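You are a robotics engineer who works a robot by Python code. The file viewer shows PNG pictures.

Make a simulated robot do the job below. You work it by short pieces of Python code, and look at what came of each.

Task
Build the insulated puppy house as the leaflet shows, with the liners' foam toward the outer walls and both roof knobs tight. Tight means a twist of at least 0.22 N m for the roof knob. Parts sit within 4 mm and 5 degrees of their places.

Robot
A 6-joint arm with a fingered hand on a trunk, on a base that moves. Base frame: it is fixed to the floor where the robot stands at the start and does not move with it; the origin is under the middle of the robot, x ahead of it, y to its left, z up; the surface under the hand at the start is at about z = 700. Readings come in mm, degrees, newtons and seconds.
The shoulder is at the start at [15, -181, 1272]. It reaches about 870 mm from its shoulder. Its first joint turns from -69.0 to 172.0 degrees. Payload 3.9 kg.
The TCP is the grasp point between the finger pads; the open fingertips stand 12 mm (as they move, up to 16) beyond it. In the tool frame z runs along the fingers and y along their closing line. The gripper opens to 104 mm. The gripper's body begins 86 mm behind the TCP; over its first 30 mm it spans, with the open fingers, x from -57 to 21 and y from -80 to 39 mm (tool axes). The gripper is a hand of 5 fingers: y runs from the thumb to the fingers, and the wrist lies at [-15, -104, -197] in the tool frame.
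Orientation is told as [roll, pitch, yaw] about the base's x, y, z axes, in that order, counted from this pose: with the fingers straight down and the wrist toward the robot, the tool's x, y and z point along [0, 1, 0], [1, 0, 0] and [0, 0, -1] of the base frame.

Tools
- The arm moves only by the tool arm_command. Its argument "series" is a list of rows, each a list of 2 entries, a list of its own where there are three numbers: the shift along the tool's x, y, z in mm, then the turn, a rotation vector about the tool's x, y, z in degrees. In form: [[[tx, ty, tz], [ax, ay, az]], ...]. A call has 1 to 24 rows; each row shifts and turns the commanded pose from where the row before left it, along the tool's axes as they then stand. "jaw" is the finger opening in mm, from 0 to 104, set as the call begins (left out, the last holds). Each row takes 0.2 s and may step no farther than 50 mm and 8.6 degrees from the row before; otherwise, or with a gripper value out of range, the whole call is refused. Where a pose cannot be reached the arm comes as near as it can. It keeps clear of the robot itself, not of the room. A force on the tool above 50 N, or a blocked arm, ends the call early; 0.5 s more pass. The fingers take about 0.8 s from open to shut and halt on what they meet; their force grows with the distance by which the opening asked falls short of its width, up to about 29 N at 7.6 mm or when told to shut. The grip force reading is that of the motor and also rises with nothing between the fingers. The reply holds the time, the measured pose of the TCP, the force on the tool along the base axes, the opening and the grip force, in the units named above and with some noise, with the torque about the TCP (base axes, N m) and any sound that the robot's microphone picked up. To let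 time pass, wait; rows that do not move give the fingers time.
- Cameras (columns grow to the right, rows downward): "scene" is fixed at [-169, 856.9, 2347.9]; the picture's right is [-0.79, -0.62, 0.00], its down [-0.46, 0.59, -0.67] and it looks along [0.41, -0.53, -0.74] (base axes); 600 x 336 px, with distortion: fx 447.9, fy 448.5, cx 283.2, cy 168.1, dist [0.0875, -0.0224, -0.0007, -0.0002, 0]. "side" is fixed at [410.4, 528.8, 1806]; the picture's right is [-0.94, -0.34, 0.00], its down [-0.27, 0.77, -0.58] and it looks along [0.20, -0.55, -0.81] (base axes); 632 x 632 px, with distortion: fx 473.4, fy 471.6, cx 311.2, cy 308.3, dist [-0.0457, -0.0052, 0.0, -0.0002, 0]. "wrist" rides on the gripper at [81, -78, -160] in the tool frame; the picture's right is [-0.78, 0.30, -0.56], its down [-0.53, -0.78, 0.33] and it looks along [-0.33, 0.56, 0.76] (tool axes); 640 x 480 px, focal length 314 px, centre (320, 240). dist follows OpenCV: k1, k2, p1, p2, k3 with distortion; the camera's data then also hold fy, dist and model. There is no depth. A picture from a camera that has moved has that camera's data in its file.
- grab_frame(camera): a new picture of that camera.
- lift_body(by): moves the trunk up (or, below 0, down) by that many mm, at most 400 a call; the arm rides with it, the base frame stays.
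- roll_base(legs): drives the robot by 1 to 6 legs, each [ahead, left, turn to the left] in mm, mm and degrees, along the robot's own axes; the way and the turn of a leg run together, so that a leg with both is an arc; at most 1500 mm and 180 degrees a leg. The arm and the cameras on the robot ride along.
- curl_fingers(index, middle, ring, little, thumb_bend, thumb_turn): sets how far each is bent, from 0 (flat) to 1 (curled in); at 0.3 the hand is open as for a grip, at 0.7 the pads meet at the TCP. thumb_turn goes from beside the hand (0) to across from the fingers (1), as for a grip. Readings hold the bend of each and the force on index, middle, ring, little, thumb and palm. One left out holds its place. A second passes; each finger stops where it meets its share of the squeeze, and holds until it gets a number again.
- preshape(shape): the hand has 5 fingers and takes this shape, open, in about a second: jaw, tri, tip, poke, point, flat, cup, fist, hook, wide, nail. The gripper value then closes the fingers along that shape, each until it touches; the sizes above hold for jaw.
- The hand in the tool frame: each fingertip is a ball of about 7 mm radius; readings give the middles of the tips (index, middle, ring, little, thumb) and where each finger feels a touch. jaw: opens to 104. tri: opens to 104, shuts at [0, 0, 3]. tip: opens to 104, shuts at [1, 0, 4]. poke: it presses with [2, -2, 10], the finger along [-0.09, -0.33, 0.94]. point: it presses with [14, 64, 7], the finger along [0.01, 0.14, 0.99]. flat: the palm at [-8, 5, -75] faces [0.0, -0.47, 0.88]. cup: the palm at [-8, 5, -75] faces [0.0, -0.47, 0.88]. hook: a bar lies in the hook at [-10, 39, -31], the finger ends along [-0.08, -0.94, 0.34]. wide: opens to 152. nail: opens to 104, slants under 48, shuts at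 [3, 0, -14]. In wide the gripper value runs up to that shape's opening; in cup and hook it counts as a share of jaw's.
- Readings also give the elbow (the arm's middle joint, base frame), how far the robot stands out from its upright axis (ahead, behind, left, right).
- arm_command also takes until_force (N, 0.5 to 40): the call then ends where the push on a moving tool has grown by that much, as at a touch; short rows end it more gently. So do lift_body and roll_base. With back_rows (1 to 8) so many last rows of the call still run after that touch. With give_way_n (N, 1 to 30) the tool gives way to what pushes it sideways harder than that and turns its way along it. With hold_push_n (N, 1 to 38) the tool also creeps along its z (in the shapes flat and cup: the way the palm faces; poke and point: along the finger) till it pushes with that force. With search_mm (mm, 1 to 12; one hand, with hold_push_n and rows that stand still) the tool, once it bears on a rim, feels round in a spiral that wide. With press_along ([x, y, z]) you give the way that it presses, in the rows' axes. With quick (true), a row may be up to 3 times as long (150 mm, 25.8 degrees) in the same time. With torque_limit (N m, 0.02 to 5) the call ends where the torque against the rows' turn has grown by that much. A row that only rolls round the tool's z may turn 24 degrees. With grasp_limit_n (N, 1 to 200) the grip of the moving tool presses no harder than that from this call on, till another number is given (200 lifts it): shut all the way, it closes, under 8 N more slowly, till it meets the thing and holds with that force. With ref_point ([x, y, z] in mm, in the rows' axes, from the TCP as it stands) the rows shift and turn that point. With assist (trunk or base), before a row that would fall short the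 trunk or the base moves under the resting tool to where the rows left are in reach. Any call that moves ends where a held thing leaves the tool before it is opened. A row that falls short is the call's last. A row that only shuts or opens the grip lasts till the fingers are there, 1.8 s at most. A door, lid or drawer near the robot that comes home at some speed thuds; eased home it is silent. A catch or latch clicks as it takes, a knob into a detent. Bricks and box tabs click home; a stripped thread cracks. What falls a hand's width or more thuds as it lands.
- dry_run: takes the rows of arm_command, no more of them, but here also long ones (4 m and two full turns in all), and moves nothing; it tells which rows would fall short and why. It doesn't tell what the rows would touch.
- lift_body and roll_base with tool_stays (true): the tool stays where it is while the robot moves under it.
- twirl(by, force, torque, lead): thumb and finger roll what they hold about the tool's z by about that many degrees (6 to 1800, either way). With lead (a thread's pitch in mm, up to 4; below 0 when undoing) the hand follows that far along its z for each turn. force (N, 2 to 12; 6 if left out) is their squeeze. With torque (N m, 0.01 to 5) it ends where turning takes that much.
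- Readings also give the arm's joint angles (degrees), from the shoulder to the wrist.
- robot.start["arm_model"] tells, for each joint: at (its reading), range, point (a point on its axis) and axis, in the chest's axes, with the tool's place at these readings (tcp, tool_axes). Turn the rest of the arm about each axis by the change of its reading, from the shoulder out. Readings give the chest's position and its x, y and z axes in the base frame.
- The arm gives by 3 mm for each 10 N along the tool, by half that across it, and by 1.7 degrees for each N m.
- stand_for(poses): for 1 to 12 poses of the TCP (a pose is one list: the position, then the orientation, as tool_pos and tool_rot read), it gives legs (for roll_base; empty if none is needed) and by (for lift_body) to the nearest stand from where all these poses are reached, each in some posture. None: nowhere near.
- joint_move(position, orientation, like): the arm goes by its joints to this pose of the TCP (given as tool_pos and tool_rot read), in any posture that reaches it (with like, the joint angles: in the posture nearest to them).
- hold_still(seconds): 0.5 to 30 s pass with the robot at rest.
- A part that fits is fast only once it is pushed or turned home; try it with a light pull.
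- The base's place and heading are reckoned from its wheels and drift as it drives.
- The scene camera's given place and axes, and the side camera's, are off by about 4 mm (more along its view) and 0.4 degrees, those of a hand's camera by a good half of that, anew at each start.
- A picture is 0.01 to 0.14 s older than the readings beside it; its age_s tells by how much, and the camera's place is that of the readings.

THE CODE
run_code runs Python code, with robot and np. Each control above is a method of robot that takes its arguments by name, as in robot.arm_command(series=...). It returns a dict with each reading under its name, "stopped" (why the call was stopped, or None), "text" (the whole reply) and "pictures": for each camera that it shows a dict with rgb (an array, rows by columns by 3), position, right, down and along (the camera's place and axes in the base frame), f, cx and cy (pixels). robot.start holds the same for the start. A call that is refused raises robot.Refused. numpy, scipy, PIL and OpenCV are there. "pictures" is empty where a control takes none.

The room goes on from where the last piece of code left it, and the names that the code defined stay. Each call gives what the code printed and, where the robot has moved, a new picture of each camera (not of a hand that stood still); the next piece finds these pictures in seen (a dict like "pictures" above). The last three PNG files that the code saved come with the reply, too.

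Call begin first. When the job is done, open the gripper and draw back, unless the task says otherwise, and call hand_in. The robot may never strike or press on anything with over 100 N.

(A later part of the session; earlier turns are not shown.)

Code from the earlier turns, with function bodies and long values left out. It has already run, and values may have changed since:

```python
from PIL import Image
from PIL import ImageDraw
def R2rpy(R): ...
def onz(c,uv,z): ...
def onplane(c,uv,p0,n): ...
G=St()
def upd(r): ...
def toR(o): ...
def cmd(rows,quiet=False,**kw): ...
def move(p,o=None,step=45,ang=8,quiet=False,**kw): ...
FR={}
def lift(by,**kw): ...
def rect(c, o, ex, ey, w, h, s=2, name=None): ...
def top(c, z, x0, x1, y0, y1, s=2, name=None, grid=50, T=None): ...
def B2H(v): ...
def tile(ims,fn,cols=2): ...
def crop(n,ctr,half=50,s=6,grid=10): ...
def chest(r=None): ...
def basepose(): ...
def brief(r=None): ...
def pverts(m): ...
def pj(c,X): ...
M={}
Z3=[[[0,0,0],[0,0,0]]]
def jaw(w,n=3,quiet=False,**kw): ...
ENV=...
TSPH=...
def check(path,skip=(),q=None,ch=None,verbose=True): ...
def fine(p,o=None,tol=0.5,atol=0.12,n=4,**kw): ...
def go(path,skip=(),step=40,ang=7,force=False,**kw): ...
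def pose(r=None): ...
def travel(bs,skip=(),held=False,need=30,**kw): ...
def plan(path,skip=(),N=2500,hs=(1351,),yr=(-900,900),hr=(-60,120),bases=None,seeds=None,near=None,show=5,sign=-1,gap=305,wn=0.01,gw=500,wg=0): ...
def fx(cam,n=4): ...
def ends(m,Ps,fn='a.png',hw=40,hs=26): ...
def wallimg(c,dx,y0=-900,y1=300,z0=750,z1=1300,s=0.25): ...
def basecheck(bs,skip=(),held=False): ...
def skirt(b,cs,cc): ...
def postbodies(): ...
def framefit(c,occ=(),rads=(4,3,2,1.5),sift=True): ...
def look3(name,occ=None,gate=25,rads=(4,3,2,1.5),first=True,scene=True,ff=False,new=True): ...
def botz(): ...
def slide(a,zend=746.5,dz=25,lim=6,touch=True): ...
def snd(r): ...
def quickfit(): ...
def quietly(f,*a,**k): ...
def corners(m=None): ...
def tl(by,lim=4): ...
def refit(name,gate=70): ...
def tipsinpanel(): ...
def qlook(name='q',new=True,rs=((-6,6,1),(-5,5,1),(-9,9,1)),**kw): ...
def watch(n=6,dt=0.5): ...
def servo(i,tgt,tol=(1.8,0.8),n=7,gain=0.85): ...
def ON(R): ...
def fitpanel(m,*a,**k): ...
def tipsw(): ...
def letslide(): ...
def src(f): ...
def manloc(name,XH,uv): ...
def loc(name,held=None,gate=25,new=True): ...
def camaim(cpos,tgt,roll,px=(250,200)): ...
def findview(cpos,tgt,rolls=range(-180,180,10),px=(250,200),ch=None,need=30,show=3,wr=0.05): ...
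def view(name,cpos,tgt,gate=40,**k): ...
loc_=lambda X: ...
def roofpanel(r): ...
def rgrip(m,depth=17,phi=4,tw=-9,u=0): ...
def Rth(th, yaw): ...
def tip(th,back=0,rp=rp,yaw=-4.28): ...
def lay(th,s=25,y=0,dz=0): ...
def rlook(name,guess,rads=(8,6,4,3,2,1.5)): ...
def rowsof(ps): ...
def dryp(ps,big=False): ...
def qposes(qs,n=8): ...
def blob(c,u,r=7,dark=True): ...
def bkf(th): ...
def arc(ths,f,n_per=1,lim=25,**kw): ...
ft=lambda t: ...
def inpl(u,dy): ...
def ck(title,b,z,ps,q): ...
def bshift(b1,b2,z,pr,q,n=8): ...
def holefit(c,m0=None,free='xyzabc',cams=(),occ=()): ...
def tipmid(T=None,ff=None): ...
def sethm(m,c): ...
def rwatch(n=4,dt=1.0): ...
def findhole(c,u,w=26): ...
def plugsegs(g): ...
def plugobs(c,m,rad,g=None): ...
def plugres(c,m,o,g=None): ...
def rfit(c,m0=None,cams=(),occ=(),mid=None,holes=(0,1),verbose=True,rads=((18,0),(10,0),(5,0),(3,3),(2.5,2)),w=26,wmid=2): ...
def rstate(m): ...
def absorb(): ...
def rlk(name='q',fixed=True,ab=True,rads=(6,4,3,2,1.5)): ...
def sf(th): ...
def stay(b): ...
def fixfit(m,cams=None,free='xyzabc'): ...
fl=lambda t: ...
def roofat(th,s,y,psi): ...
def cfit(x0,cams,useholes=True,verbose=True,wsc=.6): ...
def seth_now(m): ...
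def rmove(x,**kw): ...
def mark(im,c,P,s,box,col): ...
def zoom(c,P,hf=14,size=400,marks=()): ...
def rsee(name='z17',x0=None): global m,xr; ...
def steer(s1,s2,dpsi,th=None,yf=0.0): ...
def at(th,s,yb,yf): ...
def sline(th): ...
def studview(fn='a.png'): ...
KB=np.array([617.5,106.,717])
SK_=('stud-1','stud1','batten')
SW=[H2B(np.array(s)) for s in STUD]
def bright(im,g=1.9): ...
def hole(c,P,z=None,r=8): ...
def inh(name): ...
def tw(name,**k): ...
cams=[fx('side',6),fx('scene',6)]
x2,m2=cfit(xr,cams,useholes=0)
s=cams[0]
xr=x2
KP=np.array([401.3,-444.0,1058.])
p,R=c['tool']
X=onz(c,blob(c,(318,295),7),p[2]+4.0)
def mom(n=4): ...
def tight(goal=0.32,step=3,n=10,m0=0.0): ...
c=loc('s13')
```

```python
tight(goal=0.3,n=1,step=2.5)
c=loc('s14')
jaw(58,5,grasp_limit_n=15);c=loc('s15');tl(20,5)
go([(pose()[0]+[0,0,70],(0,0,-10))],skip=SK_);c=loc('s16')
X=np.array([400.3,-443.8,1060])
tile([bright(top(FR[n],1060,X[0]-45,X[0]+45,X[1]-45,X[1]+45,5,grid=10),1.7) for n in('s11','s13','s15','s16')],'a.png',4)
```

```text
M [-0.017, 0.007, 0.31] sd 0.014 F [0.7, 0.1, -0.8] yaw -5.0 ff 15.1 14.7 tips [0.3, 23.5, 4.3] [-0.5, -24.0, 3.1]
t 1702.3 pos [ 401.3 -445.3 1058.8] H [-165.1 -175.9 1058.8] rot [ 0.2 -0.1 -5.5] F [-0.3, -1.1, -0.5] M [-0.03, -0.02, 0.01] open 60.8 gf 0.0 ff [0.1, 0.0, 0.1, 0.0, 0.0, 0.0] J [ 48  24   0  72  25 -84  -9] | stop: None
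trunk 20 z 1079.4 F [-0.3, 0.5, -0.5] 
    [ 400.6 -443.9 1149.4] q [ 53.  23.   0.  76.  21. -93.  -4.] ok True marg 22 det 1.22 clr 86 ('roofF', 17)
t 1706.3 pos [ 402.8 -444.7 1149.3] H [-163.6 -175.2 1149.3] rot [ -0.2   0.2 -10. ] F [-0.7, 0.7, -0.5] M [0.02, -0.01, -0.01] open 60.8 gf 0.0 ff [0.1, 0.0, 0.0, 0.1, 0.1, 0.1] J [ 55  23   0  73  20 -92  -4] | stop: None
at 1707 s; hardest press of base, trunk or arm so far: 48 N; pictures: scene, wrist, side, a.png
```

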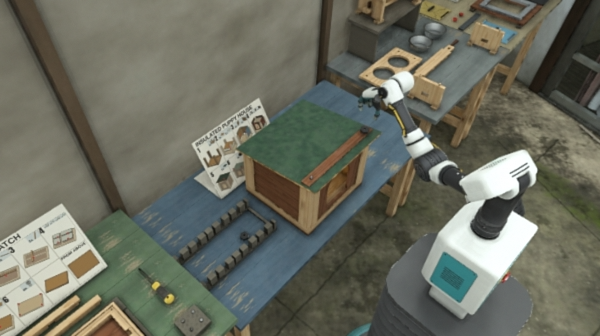

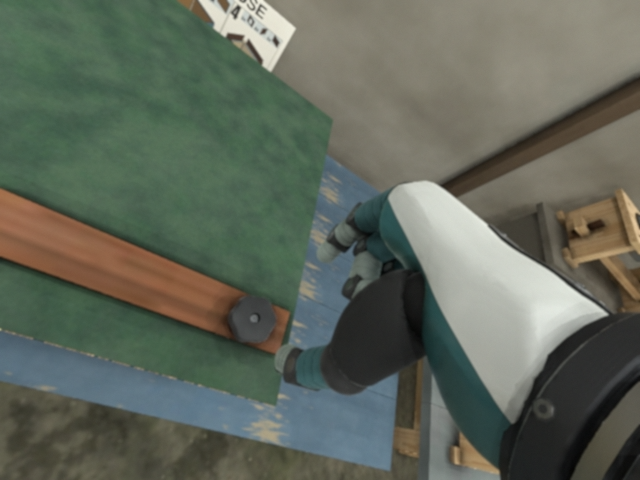

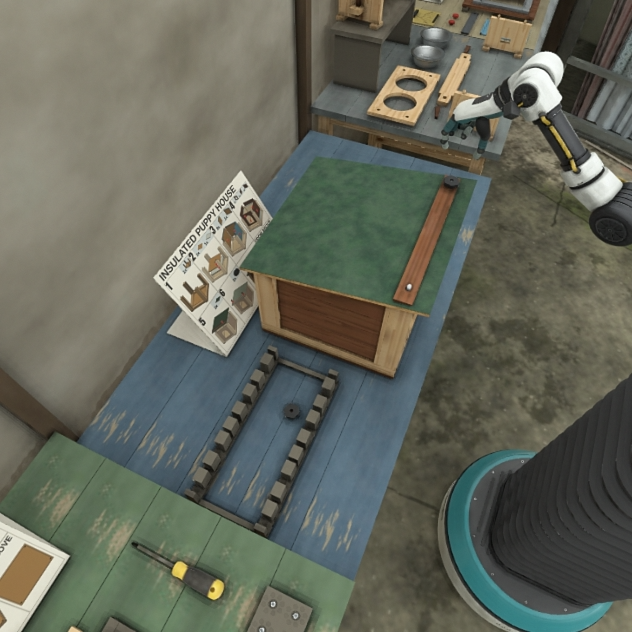

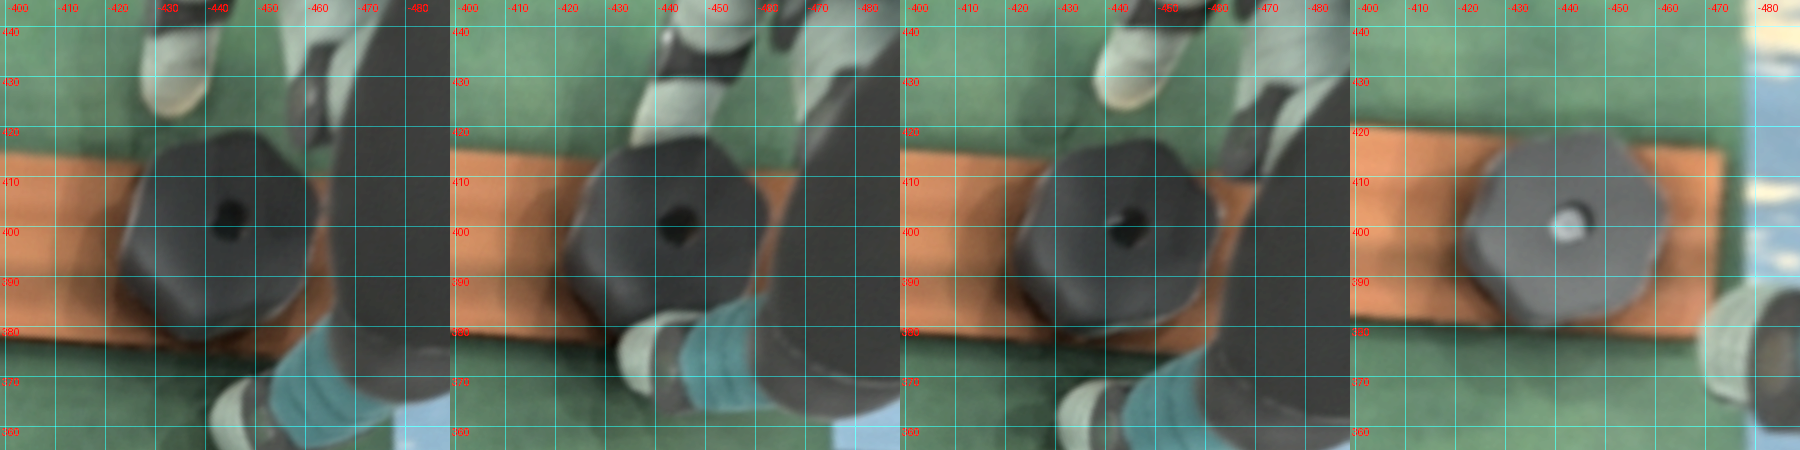

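```python
ENV['knobA']=dict(p=np.array([SW[1][0],SW[1][1],1043.]),R=np.eye(3),d=np.array([40.,40,20,20]))
s=fx('side',8);print(onz(s,blob(s,pj(s,KB[None])[0],2),718))
tile([bright(top(c_,716,585,650,73,138,7,grid=10),1.8) for c_ in(FR['m1'],FR['n0'],FR['v3'],FR['k0'],FR['k1'],s)],'a.png',3)
```

```text
[617.2 106.1 718. ]
at 1707 s; hardest press of base, trunk or arm so far: 48 N; pictures: a.png
```

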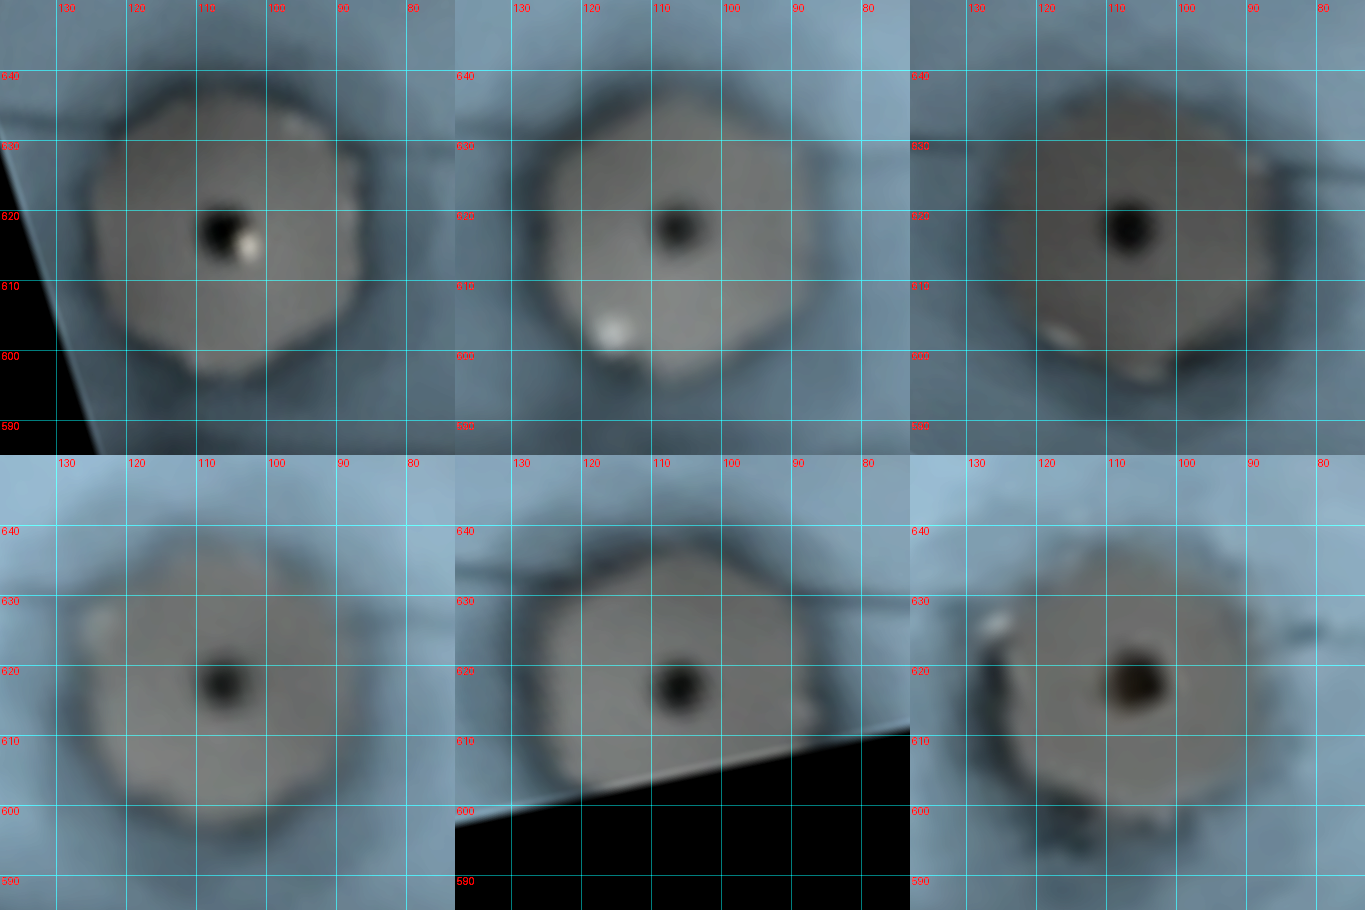

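```python
jaw(52,3,quiet=True);move(pose()[0],(0,0,0),quiet=True)
s=fx('side',8);p,R=pose()
im=Image.fromarray(rect(s,p+R@[0,90,-120],R@[0,-1,0],R@[0,0,1],180,150,5));d=ImageDraw.Draw(im,'RGBA')
for y in range(-80,91,10): d.line([((90-y)*5,0),((90-y)*5,750)],fill=(0,255,255,60));d.text(((90-y)*5+2,2),str(y),fill=(255,0,0))
for z in range(-120,30,10): d.line([(0,(z+120)*5),(900,(z+120)*5)],fill=(0,255,255,60));d.text((2,(z+120)*5),str(z),fill=(255,0,0))
im.save('a.png');print(G.r['fingertips'],TSPH)
```

```text
[[0.2, 33.5, 3.9], [-9.3, -4.1, -46.1], [-25.2, -7.3, -54.3], [-35.8, -7.6, -62.1], [0.1, -33.6, 2.9]] [([-15, -104, -197], 48), ([-15, -71, -153], 40), ([-15, -35, -115], 38), ([-17, 5, -92], 36), ([81, -78, -160], 28), ([50, -105, -180], 35), ([-15, 30, -45], 26), ([0, -33, -60], 16)]
at 1709 s; hardest press of base, trunk or arm so far: 48 N; pictures: scene, wrist, side, a.png
```

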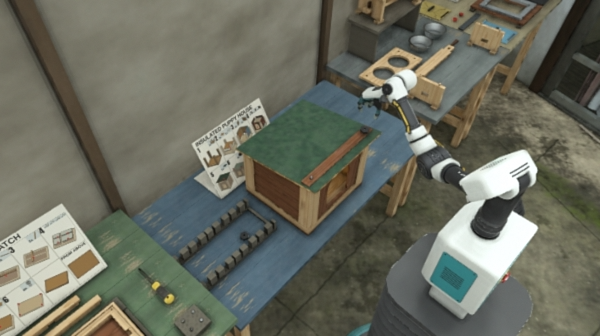

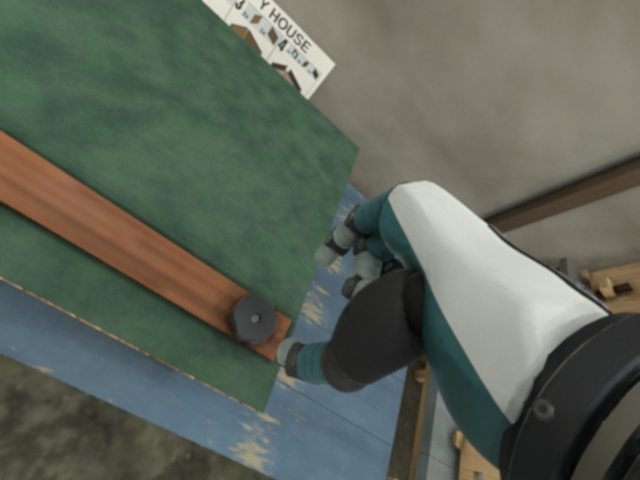

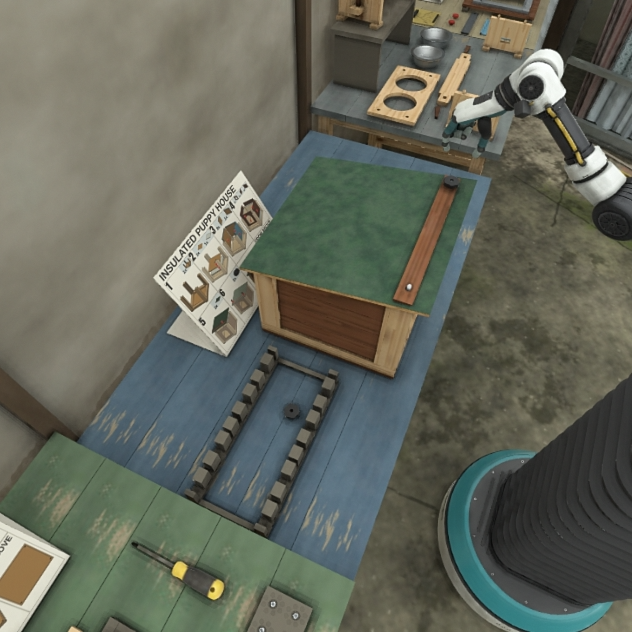

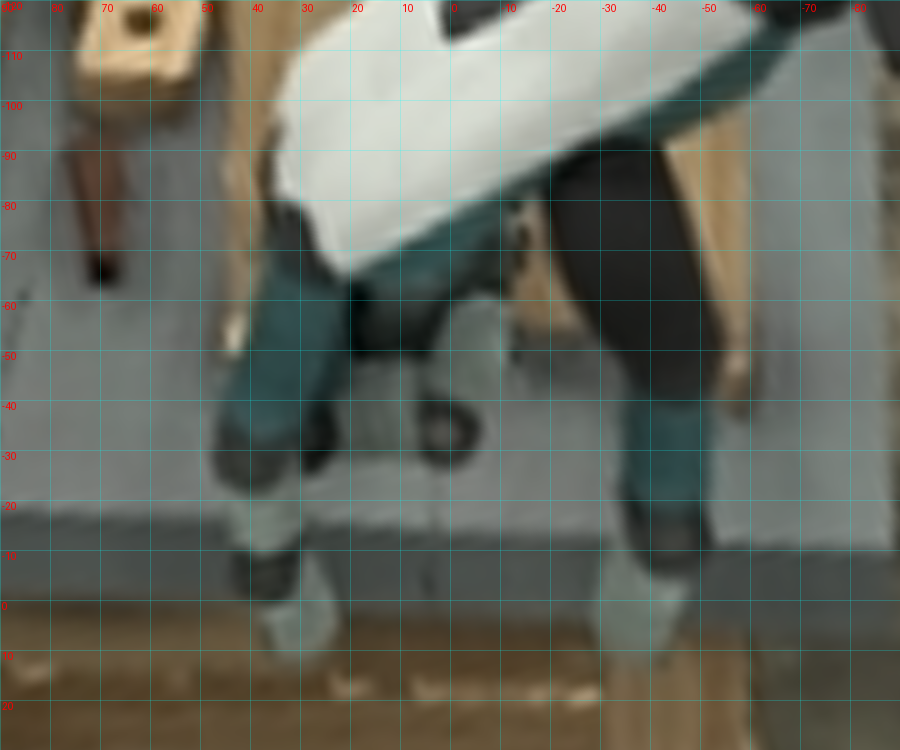

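```python
KB=np.array([617.3,106.3,718.])
res=plan([(KB+[0,0,200],(0,0,-47)),(KB+[0,0,-4],(0,0,-47))],bases=[(20,420,15,1300),(20,420,15,1250),(0,420,12,1250),(0,420,12,1200),(20,450,12,1250),(-20,420,10,1200)],show=6)
go([(pose()[0]+[0,0,20],(0,0,-25))],skip=SK_)
travel([(-150,400,8),(10,425,14)])
G.nosift=False;c=loc('k20',gate=60);G.nosift=True;brief();print(chest()[0])
```

```text
base [  20.  420.   15. 1300.] gap 342 marg 26 det 0.98 clr 11 q0 [ 20.  21.   0.  89. -11. -89.  57.] q1 [ 21.  14.   0.  48. -24. -51.  71.]
 base [   0.  420.   12. 1250.] gap 362 marg 22 det 1.16 clr 11 q0 [ 30.  17.   0.  87. -14. -93.  50.] q1 [ 26.  12.   0.  54. -23. -59.  65.]
 base [  20.  450.   12. 1250.] gap 344 marg 21 det 1.10 clr 11 q0 [ 26.  23.   0.  92.  -9. -94.  51.] q1 [ 21.  16.   0.  60. -18. -60.  63.]
 base [ -20.  420.   10. 1200.] gap 382 marg 18 det 1.29 clr 11 q0 [ 41.  14.   0.  84. -17. -97.  45.] q1 [ 32.  11.   0.  59. -22. -66.  59.]
 base [  20.  420.   15. 1250.] gap 342 marg 18 det 1.04 clr 11 q0 [ 23.  23.   0.  95.  -9. -97.  54.] q1 [ 18.  16.   0.  64. -19. -63.  66.]
 base [   0.  420.   12. 1200.] gap 362 marg 14 det 1.15 clr 11 q0 [  36.   18.    0.   92.  -13. -101.   47.] q1 [ 25.  14.   0.  68. -19. -69.  60.]
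    [ 401.1 -444.5 1167.9] q [ 55.  20.   0.  76.   8. -95.   9.] ok True marg 20 det 1.21 clr 109 ('knobA', 17)
t 1709.9 pos [ 402.1 -442.7 1169.1] H [-164.5 -173.3 1169.1] rot [ -0.1   0.2 -25.4] F [0.2, -0.5, 0.6] M [-0.02, 0.0, -0.01] open 50.3 gf 0.1 ff [0.0, 0.0, 0.0, 0.1, 0.0, 0.0] J [ 56  20   0  74   7 -94   8] | stop: None
basecheck (90, array([-165.7,   64.9,   -6.9])) body 82
t 1713.6 pos [ 529.3   85.9 1166.6] H [ -75.3  363.  1166.6] rot [  0.    0.2 -10.4] F [0.3, 0.2, -0.4] M [0.01, -0.01, -0.01] open 50.3 gf 0.0 ff [0.1, 0.0, 0.0, 0.0, 0.0, 0.1] J [ 56  19   0  74   7 -94   8] | stop: None
base [-146.9  399.2    8. ]
t 1716.5 pos [ 717.3  186.1 1167.5] H [ 105.2  476.3 1167.5] rot [-0.1  0.3 -4.1] F [0.6, -0.2, -0.3] M [-0.01, 0.0, -0.02] open 50.3 gf 0.0 ff [0.0, 0.1, 0.0, 0.0, 0.0, 0.0] J [ 56  19   0  74   7 -94   8] | stop: None
base [  9.3 429.2  14.1]
reloc n 23 inl 22 med 0.27 shift at cam [ 2.  -8.8] yaw -0.52
D [-13.06, -115.54, -25.66] base [ 12.8 426.2  13.5]
pnp n 23 med 0.27 dp [-1.  -0.   0.1] dr [-0.02, -0.08, -0.01]
tool corr [-3.  -0.   0.6] [-0.01, -0.02, -0.02]
t 1717.0 pos [ 715.2  175.3 1167.2] H [ 103.9  465.4 1167.2] rot [-0.1  0.3 -4.8] F [-0.3, 0.4, 0.2] M [0.02, -0.01, 0.02] open 50.3 gf 0.0 ff [0.0, 0.0, 0.0, 0.0, 0.1, 0.0] J [ 56  19   0  74   7 -94   8] | stop: None
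[ -12.7  417.4 1334.4]
at 1717 s; hardest press of base, trunk or arm so far: 48 N; pictures: scene, wrist, side
```

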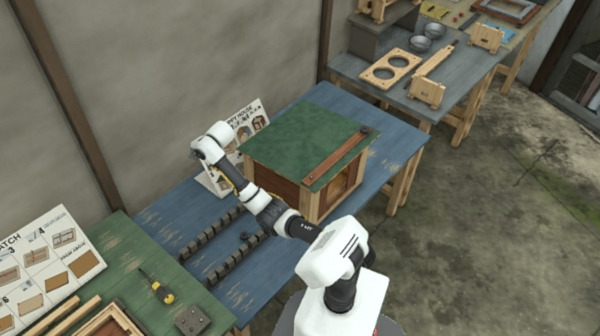

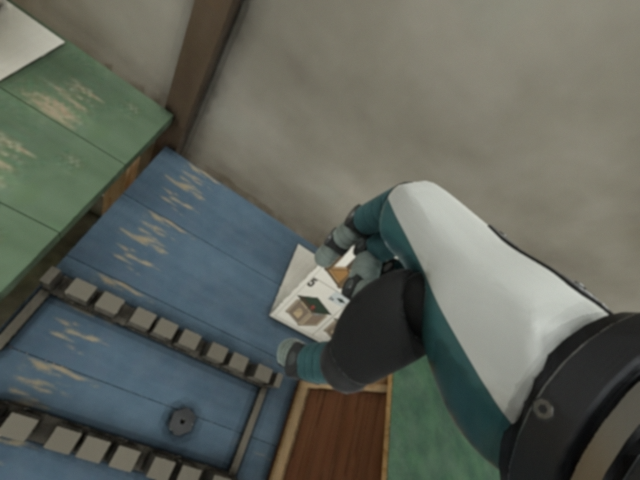

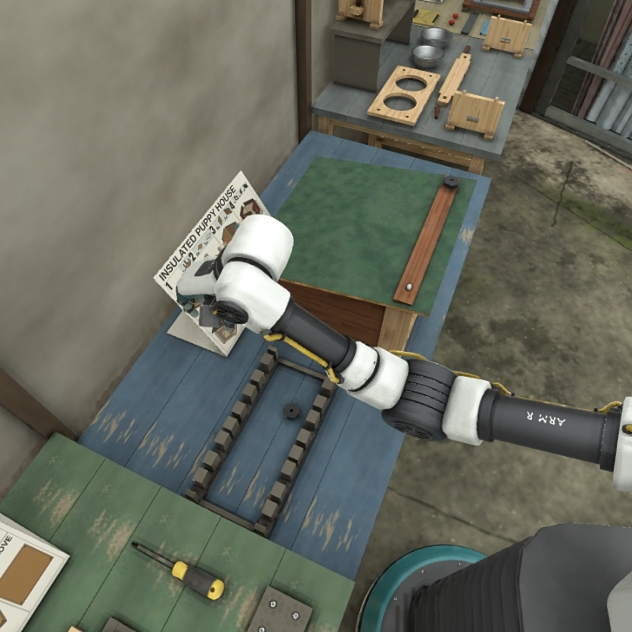

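```python
lift(1255-chest()[0][2])
path=[((660,160,980),(0,0,-25)),(KB+[0,0,160],(0,0,-47)),(KB+[0,0,70],(0,0,-47))]
print(check(path+[(KB+[0,0,-4],(0,0,-47))]))
go(path);fine(KB+[0,0,60],(0,0,-47),n=2)
c=loc('k21');X=hole(c,KB)
tile([bright(top(c,716,570,660,60,150,7,grid=10),1.8),bright(top(c,755,540,660,40,170,5,grid=10),1.5)],'a.png',2)
```

```text
t 1718.6 pos [ 715.5  176.  1090.2] H [ 104.1  466.2 1090.2] rot [-0.1  0.2 -4.7] F [0.0, 0.5, -0.8] M [0.04, 0.01, -0.01] open 50.3 gf 0.1 ff [0.1, 0.0, 0.0, 0.0, 0.0, 0.0] J [ 57  20   0  76   8 -96   9] | stop: None
chest [-226.4, 487.7, 1253.4] [[0.7752, 0.631, -0.0292], [-0.6312, 0.7756, 0.0029], [0.0245, 0.0162, 0.9996]] [-358.0, 99.0]
    [660. 160. 980.] q [ 36.  19.   0.  91.  -3. -94.  31.] ok True marg 19 det 1.16 clr 175 ('roofF', 2)
    [617.3 106.3 878. ] q [ 23.  21.   0.  87. -11. -88.  55.] ok True marg 22 det 1.16 clr 120 ('roofF', 14)
    [617.3 106.3 788. ] q [ 20.  18.   0.  75. -15. -74.  59.] ok True marg 32 det 1.24 clr 70 ('railF', 17)
    [617.3 106.3 714. ] q [ 22.  15.   0.  59. -19. -60.  65.] ok True marg 38 det 1.18 clr 11 ('railF', 18)
True
    [660. 160. 980.] q [ 36.  19.   0.  91.  -3. -94.  31.] ok True marg 19 det 1.16 clr 175 ('roofF', 2)
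    [617.3 106.3 878. ] q [ 23.  21.   0.  87. -11. -88.  55.] ok True marg 22 det 1.16 clr 120 ('roofF', 14)
    [617.3 106.3 788. ] q [ 20.  18.   0.  75. -15. -74.  59.] ok True marg 32 det 1.24 clr 70 ('railF', 17)
t 1722.6 pos [621.3 107.8 790.4] H [ 15.  391.4 790.4] rot [ -0.1   0.1 -47.2] F [1.0, 0.0, 0.8] M [0.04, 0.02, 0.0] open 50.3 gf 0.0 ff [0.0, 0.1, 0.0, 0.0, 0.0, 0.1] J [ 22  17   0  72 -15 -73  59] | stop: None
fine err [ 1.5 -0.9  0.6] [0.25, 0.65, 0.08] F [0.3, -0.5, 0.1]
hole px [270.5 313.4] world [619.  107.6 718. ] tool [-0.8 -0.9 58. ]
at 1724 s; hardest press of base, trunk or arm so far: 48 N; pictures: scene, wrist, side, a.png
```

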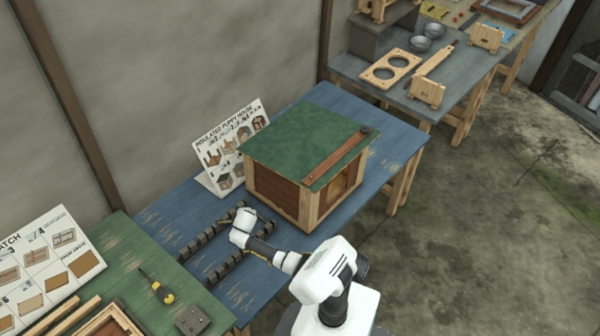

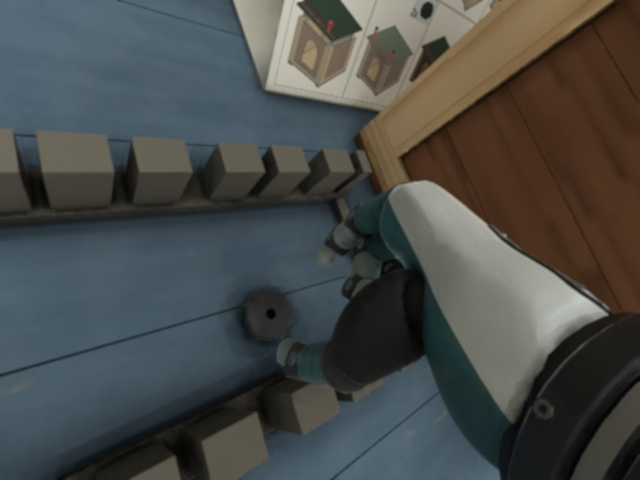

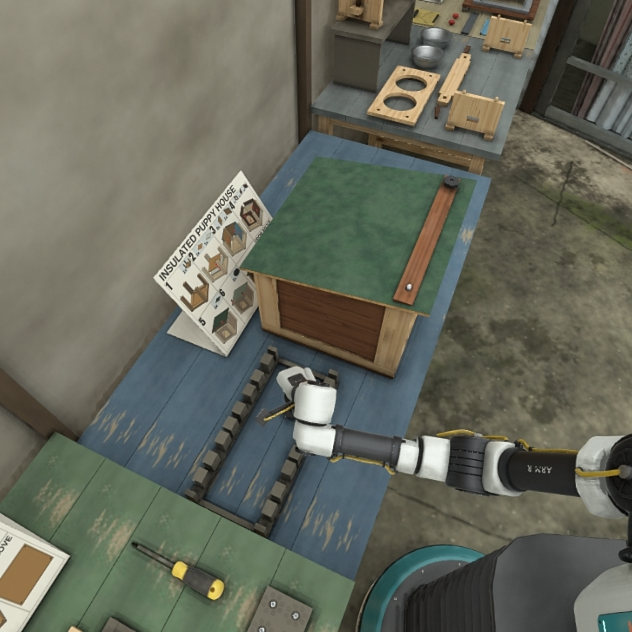

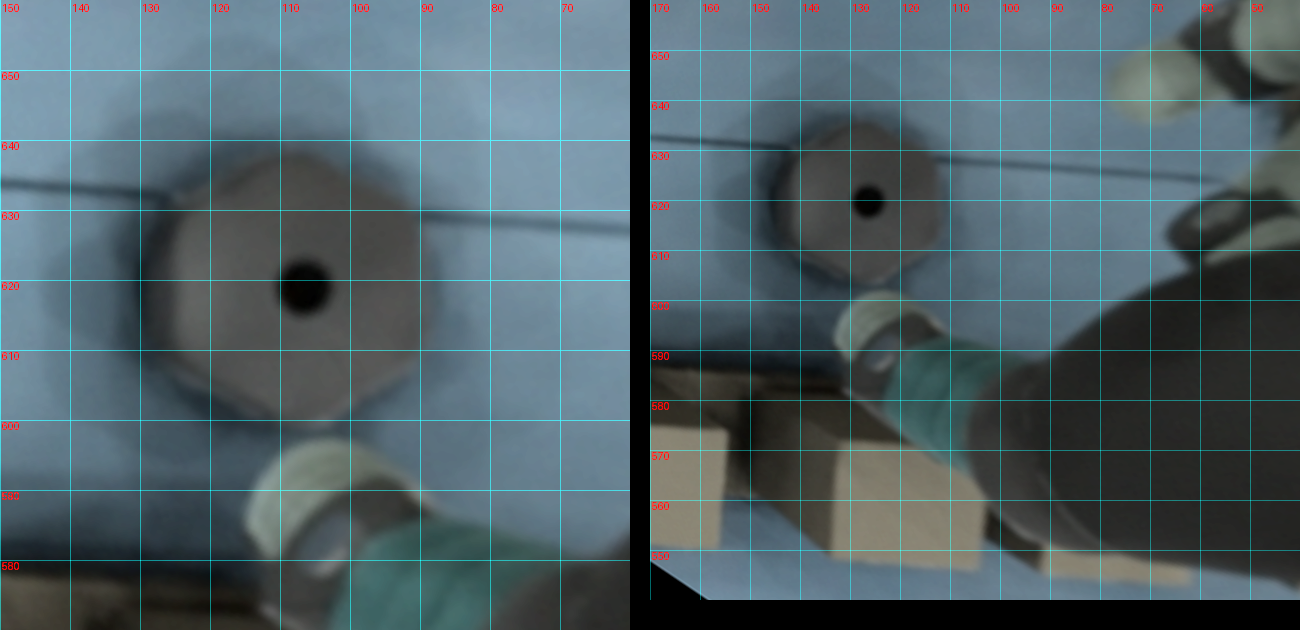

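```python
c=FR['k21'];off=pose()[0]-c['tool'][0];print(off)
KBp=np.array([619.,107.6,718]);Rb_=toR((0,0,-41))
tg=KBp+[0.5,-0.5,0]
move(tg+[0,0,40],(0,0,-41),step=8,ang=3,until_force=3);fine(tg+[0,0,30],(0,0,-41),n=2,until_force=3)
c=loc('k22');X=hole(c,KBp)
r=move(tg+[0,0,2],(0,0,-41),step=5,until_force=2.5)
c=loc('k23');X=hole(c,KBp);print(c['tool'][0],pose()[0])
tile([bright(crop('k23',(320,300),80,5,20),1.6)],'a.png',1)
```

```text
[-0.6 -0.   0.6]
t 1725.4 pos [619.1 106.9 758.4] H [ 12.9 390.3 758.4] rot [ -0.2  -0.1 -41. ] F [-0.5, 0.1, -0.7] M [-0.03, -0.01, 0.0] open 50.3 gf 0.0 ff [0.0, 0.1, 0.0, 0.0, 0.0, 0.1] J [ 20  17   0  69 -13 -65  55] | stop: None
fine err [-1.2  0.9 -1.2] [0.14, 0.01, -0.04] F [0.4, -0.6, 0.0]
hole px [287.4 308.8] world [618. 108. 718.] tool [-0.  -2.8 28.8]
t 1729.5 pos [617.9 106.7 718.6] H [ 11.7 390.1 718.6] rot [  0.1   0.3 -41. ] F [0.6, 0.9, -0.1] M [0.01, 0.02, -0.02] open 50.3 gf 0.0 ff [0.0, 0.1, 0.0, 0.0, 0.0, 0.0] J [ 21  16   0  60 -15 -58  58] | stop: None
hole px [310.3 296.9] world [619.1 107.2 718. ] tool [ 0.7 -0.3  0.2]
[618.9 106.4 718.2] [617.8 106.8 718.6]
at 1730 s; hardest press of base, trunk or arm so far: 48 N; pictures: scene, wrist, side, a.png
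```

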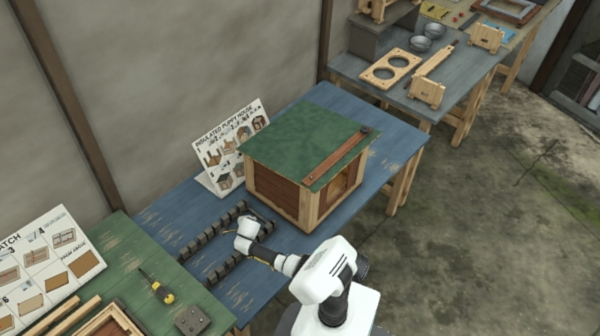

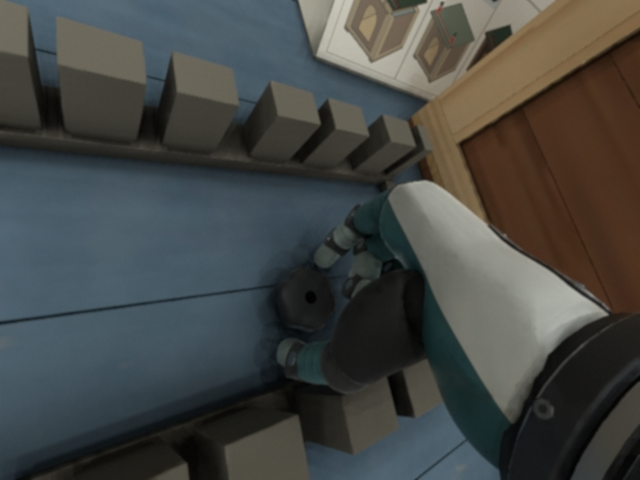

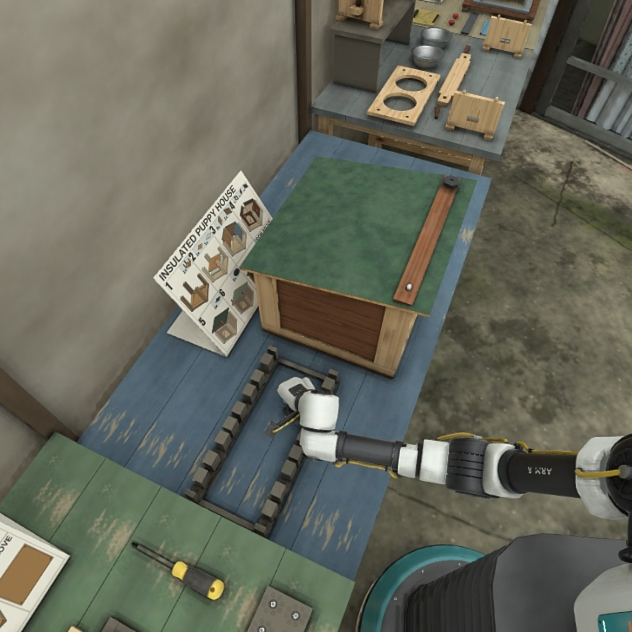

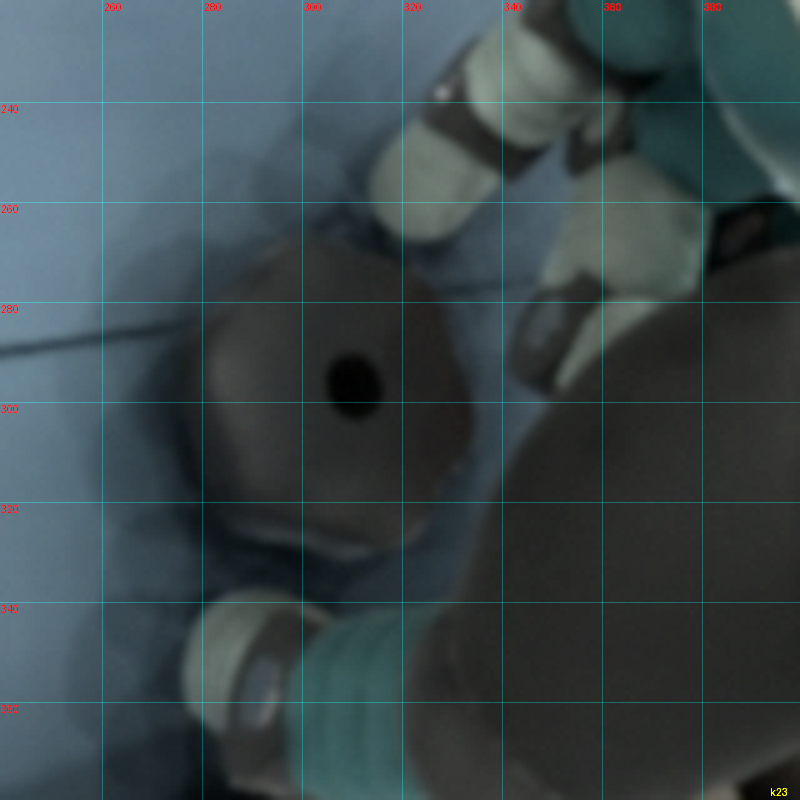

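```python
r=cmd([[[0.3,0,2],[0,0,0]]]*5,until_force=2);zt=pose()[0][2];print(r['text'].split('touch:')[1][:60] if 'touch:' in r['text'] else 'no touch')
tl(2.5,6)
c=loc('k24');p,R=c['tool'];ub=blob(c,(314,296),8);print(ub,R.T@(onplane(c,ub,p+R@[0,0,-4.5],R[:,2])-p));brief()
tile([bright(crop('k24',(320,300),80,5,20),1.6)],'a.png',1)
```

```text
t 1731.5 pos [619.2 107.  714.3] H [ 12.9 390.4 714.3] rot [  0.1   0.3 -41. ] F [-0.5, -0.4, 0.1] M [-0.02, -0.03, -0.02] open 51.0 gf 0.0 ff [0.5, 0.0, 0.0, 0.0, 0.0, 0.0] J [ 22  16   0  58 -16 -56  58] | stop: stopped in row 5: the force on the tool changed by as much as was asked; the commanded pose now lies on the row's line, as far along as the tool got
 [[3.0, 35.3, 11.8], -, -, -, -]
joint angles: [21.6, 15.9, 
trunk 2.5 z 714.3 F [-0.4, 0.0, -0.6] 
[315.6 297.4] [-0.4 -1.1 -4.5]
t 1732.8 pos [619.4 107.6 714.3] H [ 13.1 391.  714.3] rot [  0.1   0.3 -41. ] F [-0.9, 1.0, 1.1] M [0.01, -0.02, 0.01] open 52.6 gf 0.1 ff [0.0, 0.1, 0.0, 0.0, 0.1, 0.1] J [ 22  16   0  59 -16 -57  58] | stop: None
at 1733 s; hardest press of base, trunk or arm so far: 48 N; pictures: scene, wrist, side, a.png
```

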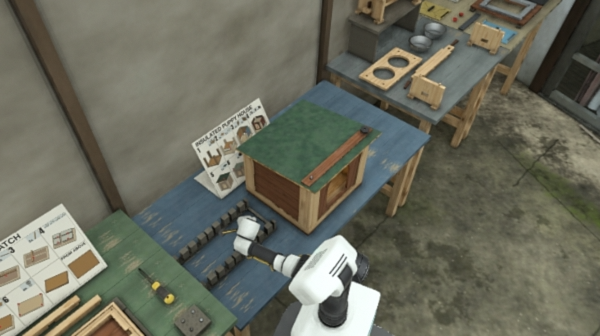

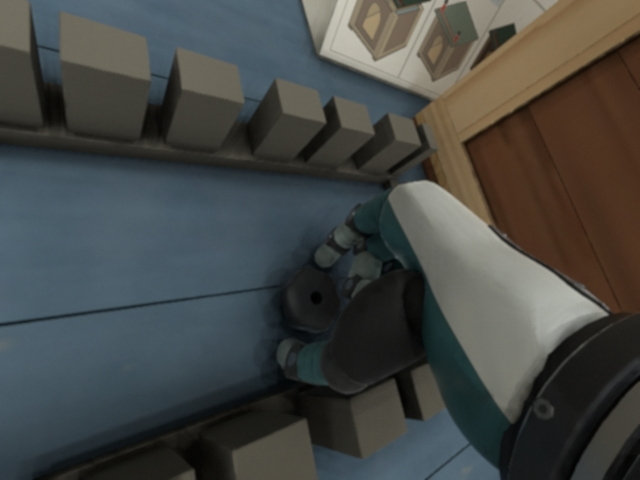

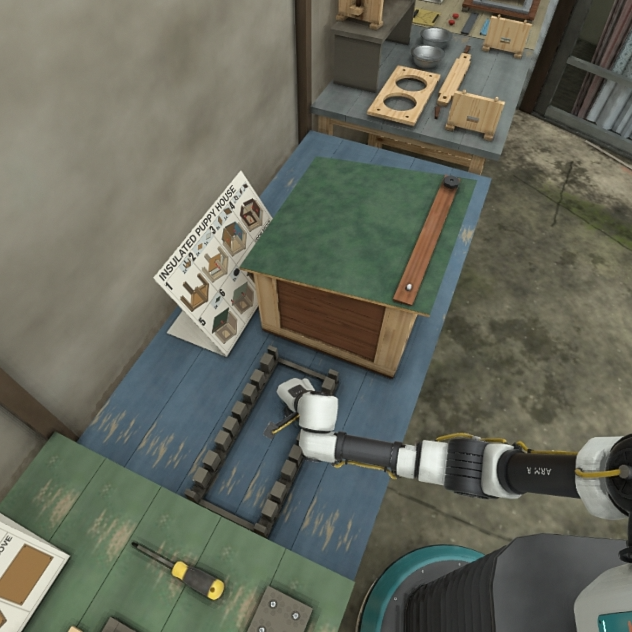

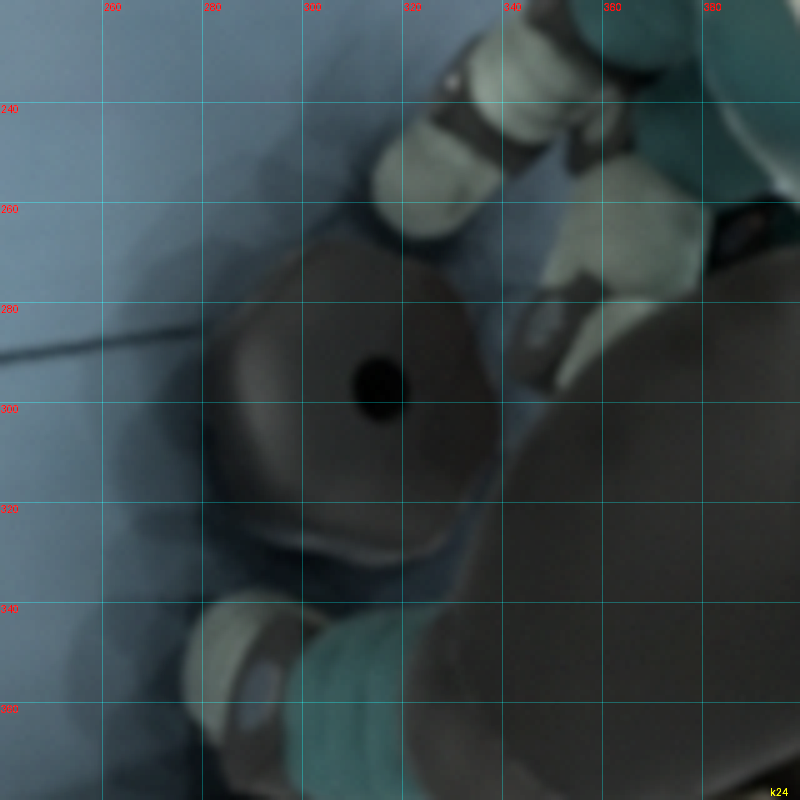

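```python
tl(2,6)
r=jaw(45,2,quiet=True);r=jaw(0,6,grasp_limit_n=8);print(r['fingertips'],r['text'].split('touch:')[1][:60]);zg=pose()[0][2]
inh('k25');tl(20,4);inh('k26')
tile([bright(crop(n,(320,300),60,5,20),1.7) for n in('k8','k25','k26')],'a.png',3)
```

```text
trunk 2 z 716.4 F [0.4, 0.5, -0.1] 
t 1736.5 pos [619.6 108.9 716.6] H [ 13.3 392.4 716.6] rot [  0.1   0.3 -41. ] F [-0.2, 2.0, 0.3] M [0.02, -0.04, -0.01] open 33.5 gf 8.0 ff [6.7, 0.0, 0.0, 0.0, 6.8, 0.0] J [ 22  16   0  58 -16 -56  58] | stop: None
[[0.0, 24.3, 4.1], [-8.9, -3.4, -58.1], [-24.9, -5.8, -64.3], [-37.1, -6.2, -70.2], [-0.2, -24.4, 2.6]]  [[0.0, 19.4, 3.8], -, -, -, [-0.6, -19.6, 3.3]]
joint angle
k25 hole px [314.5 298.2] open 33.4 [6.9, 0.0, 0.1, 0.1, 7.0, 0.1]
trunk 20 z 736.4 F [0.0, 0.0, -0.6] 
k26 hole px [314.6 298.2] open 33.3 [6.9, 0.0, 0.0, 0.0, 6.9, 0.0]
at 1740 s; hardest press of base, trunk or arm so far: 48 N; pictures: scene, wrist, side, a.png
```

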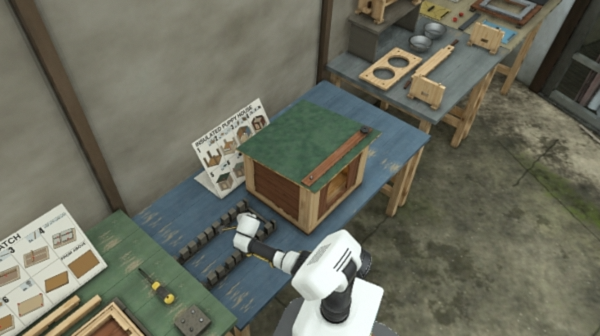

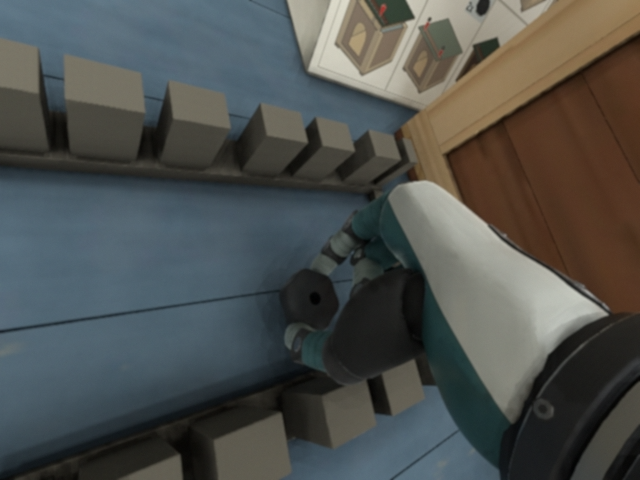

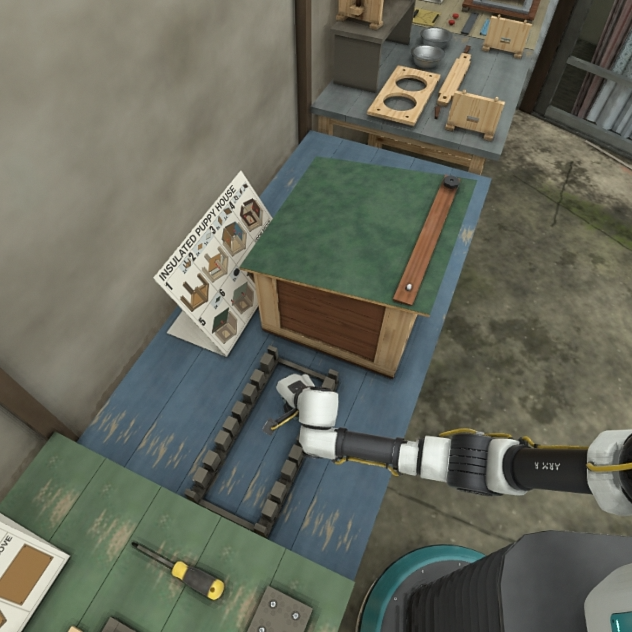

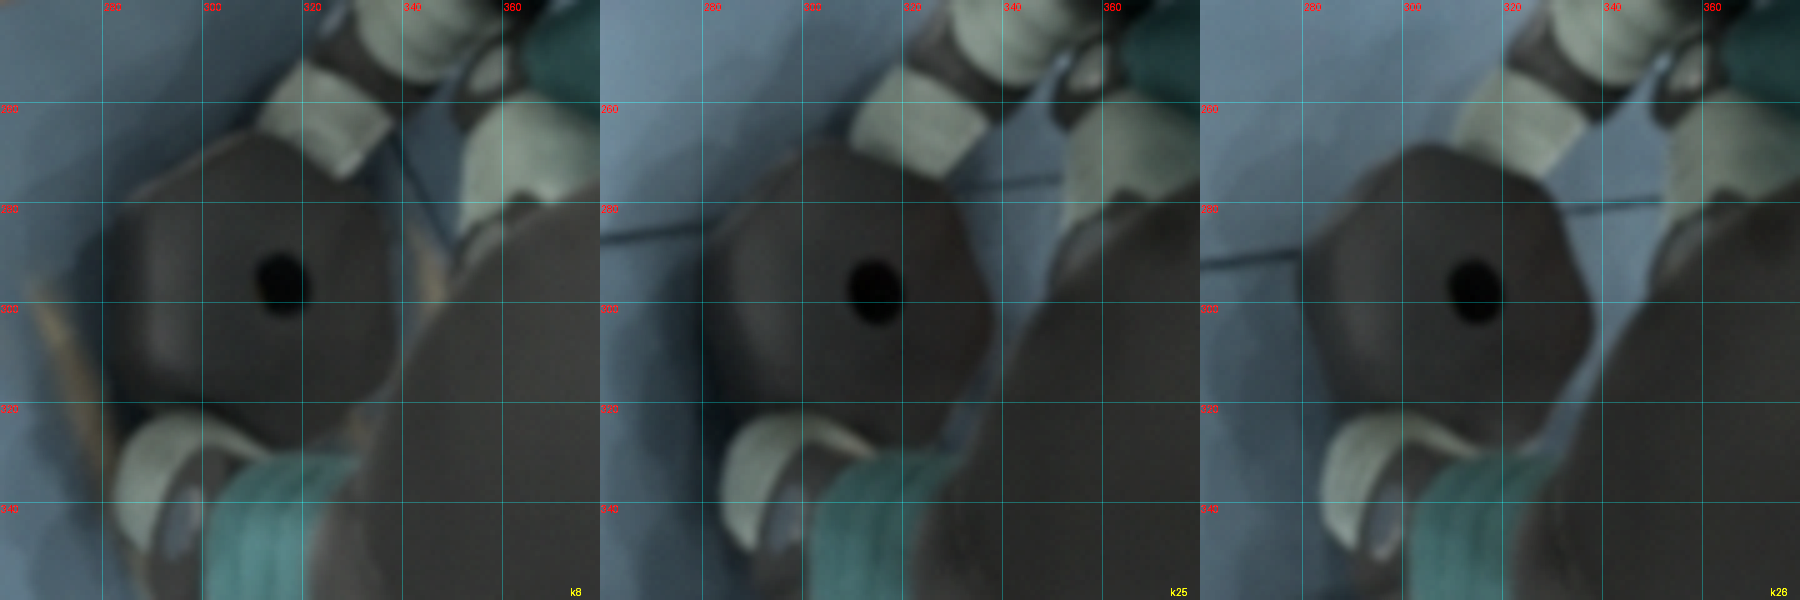

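```python
tl(50,4);print(chest()[0])
go([(KB+[10,20,180],(0,0,-41)),((680,170,1050),(0,0,-20)),((720,180,1135),(0,0,-5))],step=30);inh('k27')
print(chest()[0])
travel([(-150,385,-6)])
G.nosift=False;c=loc('k28',gate=50);G.nosift=True;print(blob(c,(315,298),8));brief();print(basepose(),chest()[0])
```

```text
trunk 50 z 786.1 F [0.0, 0.4, -0.5] 
[ -11.8  418.5 1328.3]
    [627.3 126.3 898. ] q [ 22.  16.   0.  78. -14. -76.  52.] ok True marg 39 det 1.21 clr 96 ('railF', 17)
    [ 680.  170. 1050.] q [ 38.  17.   0.  84.  -3. -89.  26.] ok True marg 26 det 1.27 clr 145 ('roofF', 17)
    [ 720.  180. 1135.] q [ 53.  19.   0.  75.   6. -92.  10.] ok True marg 23 det 1.28 clr 192 ('roofF', 2)
t 1747.3 pos [ 716.9  177.2 1136.5] H [ 105.4  467.4 1136.5] rot [-0.3  0.  -5.1] F [0.8, -0.3, -0.2] M [0.03, 0.01, 0.03] open 33.1 gf 8.0 ff [6.9, 0.0, 0.0, 0.1, 6.9, 0.1] J [ 53  19   0  75   7 -92   9] | stop: None
k27 hole px [314.2 297.2] open 33.1 [6.9, 0.0, 0.1, 0.0, 6.9, 0.0]
[ -11.8  418.2 1326.2]
basecheck (60, array([-150.,  385.,   -6.])) body 79
t 1750.4 pos [ 430.6  -79.7 1136.7] H [-161.8  190.8 1136.7] rot [ -0.1  -0.1 -24.4] F [0.7, -0.2, -0.3] M [-0.01, 0.01, 0.0] open 33.1 gf 8.2 ff [6.8, 0.1, 0.0, 0.0, 6.7, 0.0] J [ 53  19   0  75   7 -92  10] | stop: None
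base [-150.2  386.8   -5.8]
reloc n 150 inl 147 med 0.25 shift at cam [-1.6 -0.4] yaw -0.10
D [-14.87, -115.2, -25.76] base [-151.2  387.4   -5.9]
pnp n 151 med 0.25 dp [1.  0.7 1.3] dr [-0.03, 0.14, -0.05]
tool corr [-0.3 -0.8  0.3] [-0.14, 0.19, -0.02]
[314.3 297.6]
t 1750.9 pos [ 428.4  -81.  1137.1] H [-163.9  189.4 1137.1] rot [ -0.3   0.  -24.5] F [-0.6, 0.1, 0.0] M [-0.03, 0.02, 0.0] open 33.1 gf 7.7 ff [6.7, 0.1, 0.1, 0.0, 6.9, 0.1] J [ 53  19   0  75   7 -92  10] | stop: None
[-151.2  387.4   -5.9] [-178.7  385.6 1325.6]
at 1751 s; hardest press of base, trunk or arm so far: 48 N; pictures: scene, wrist, side
```

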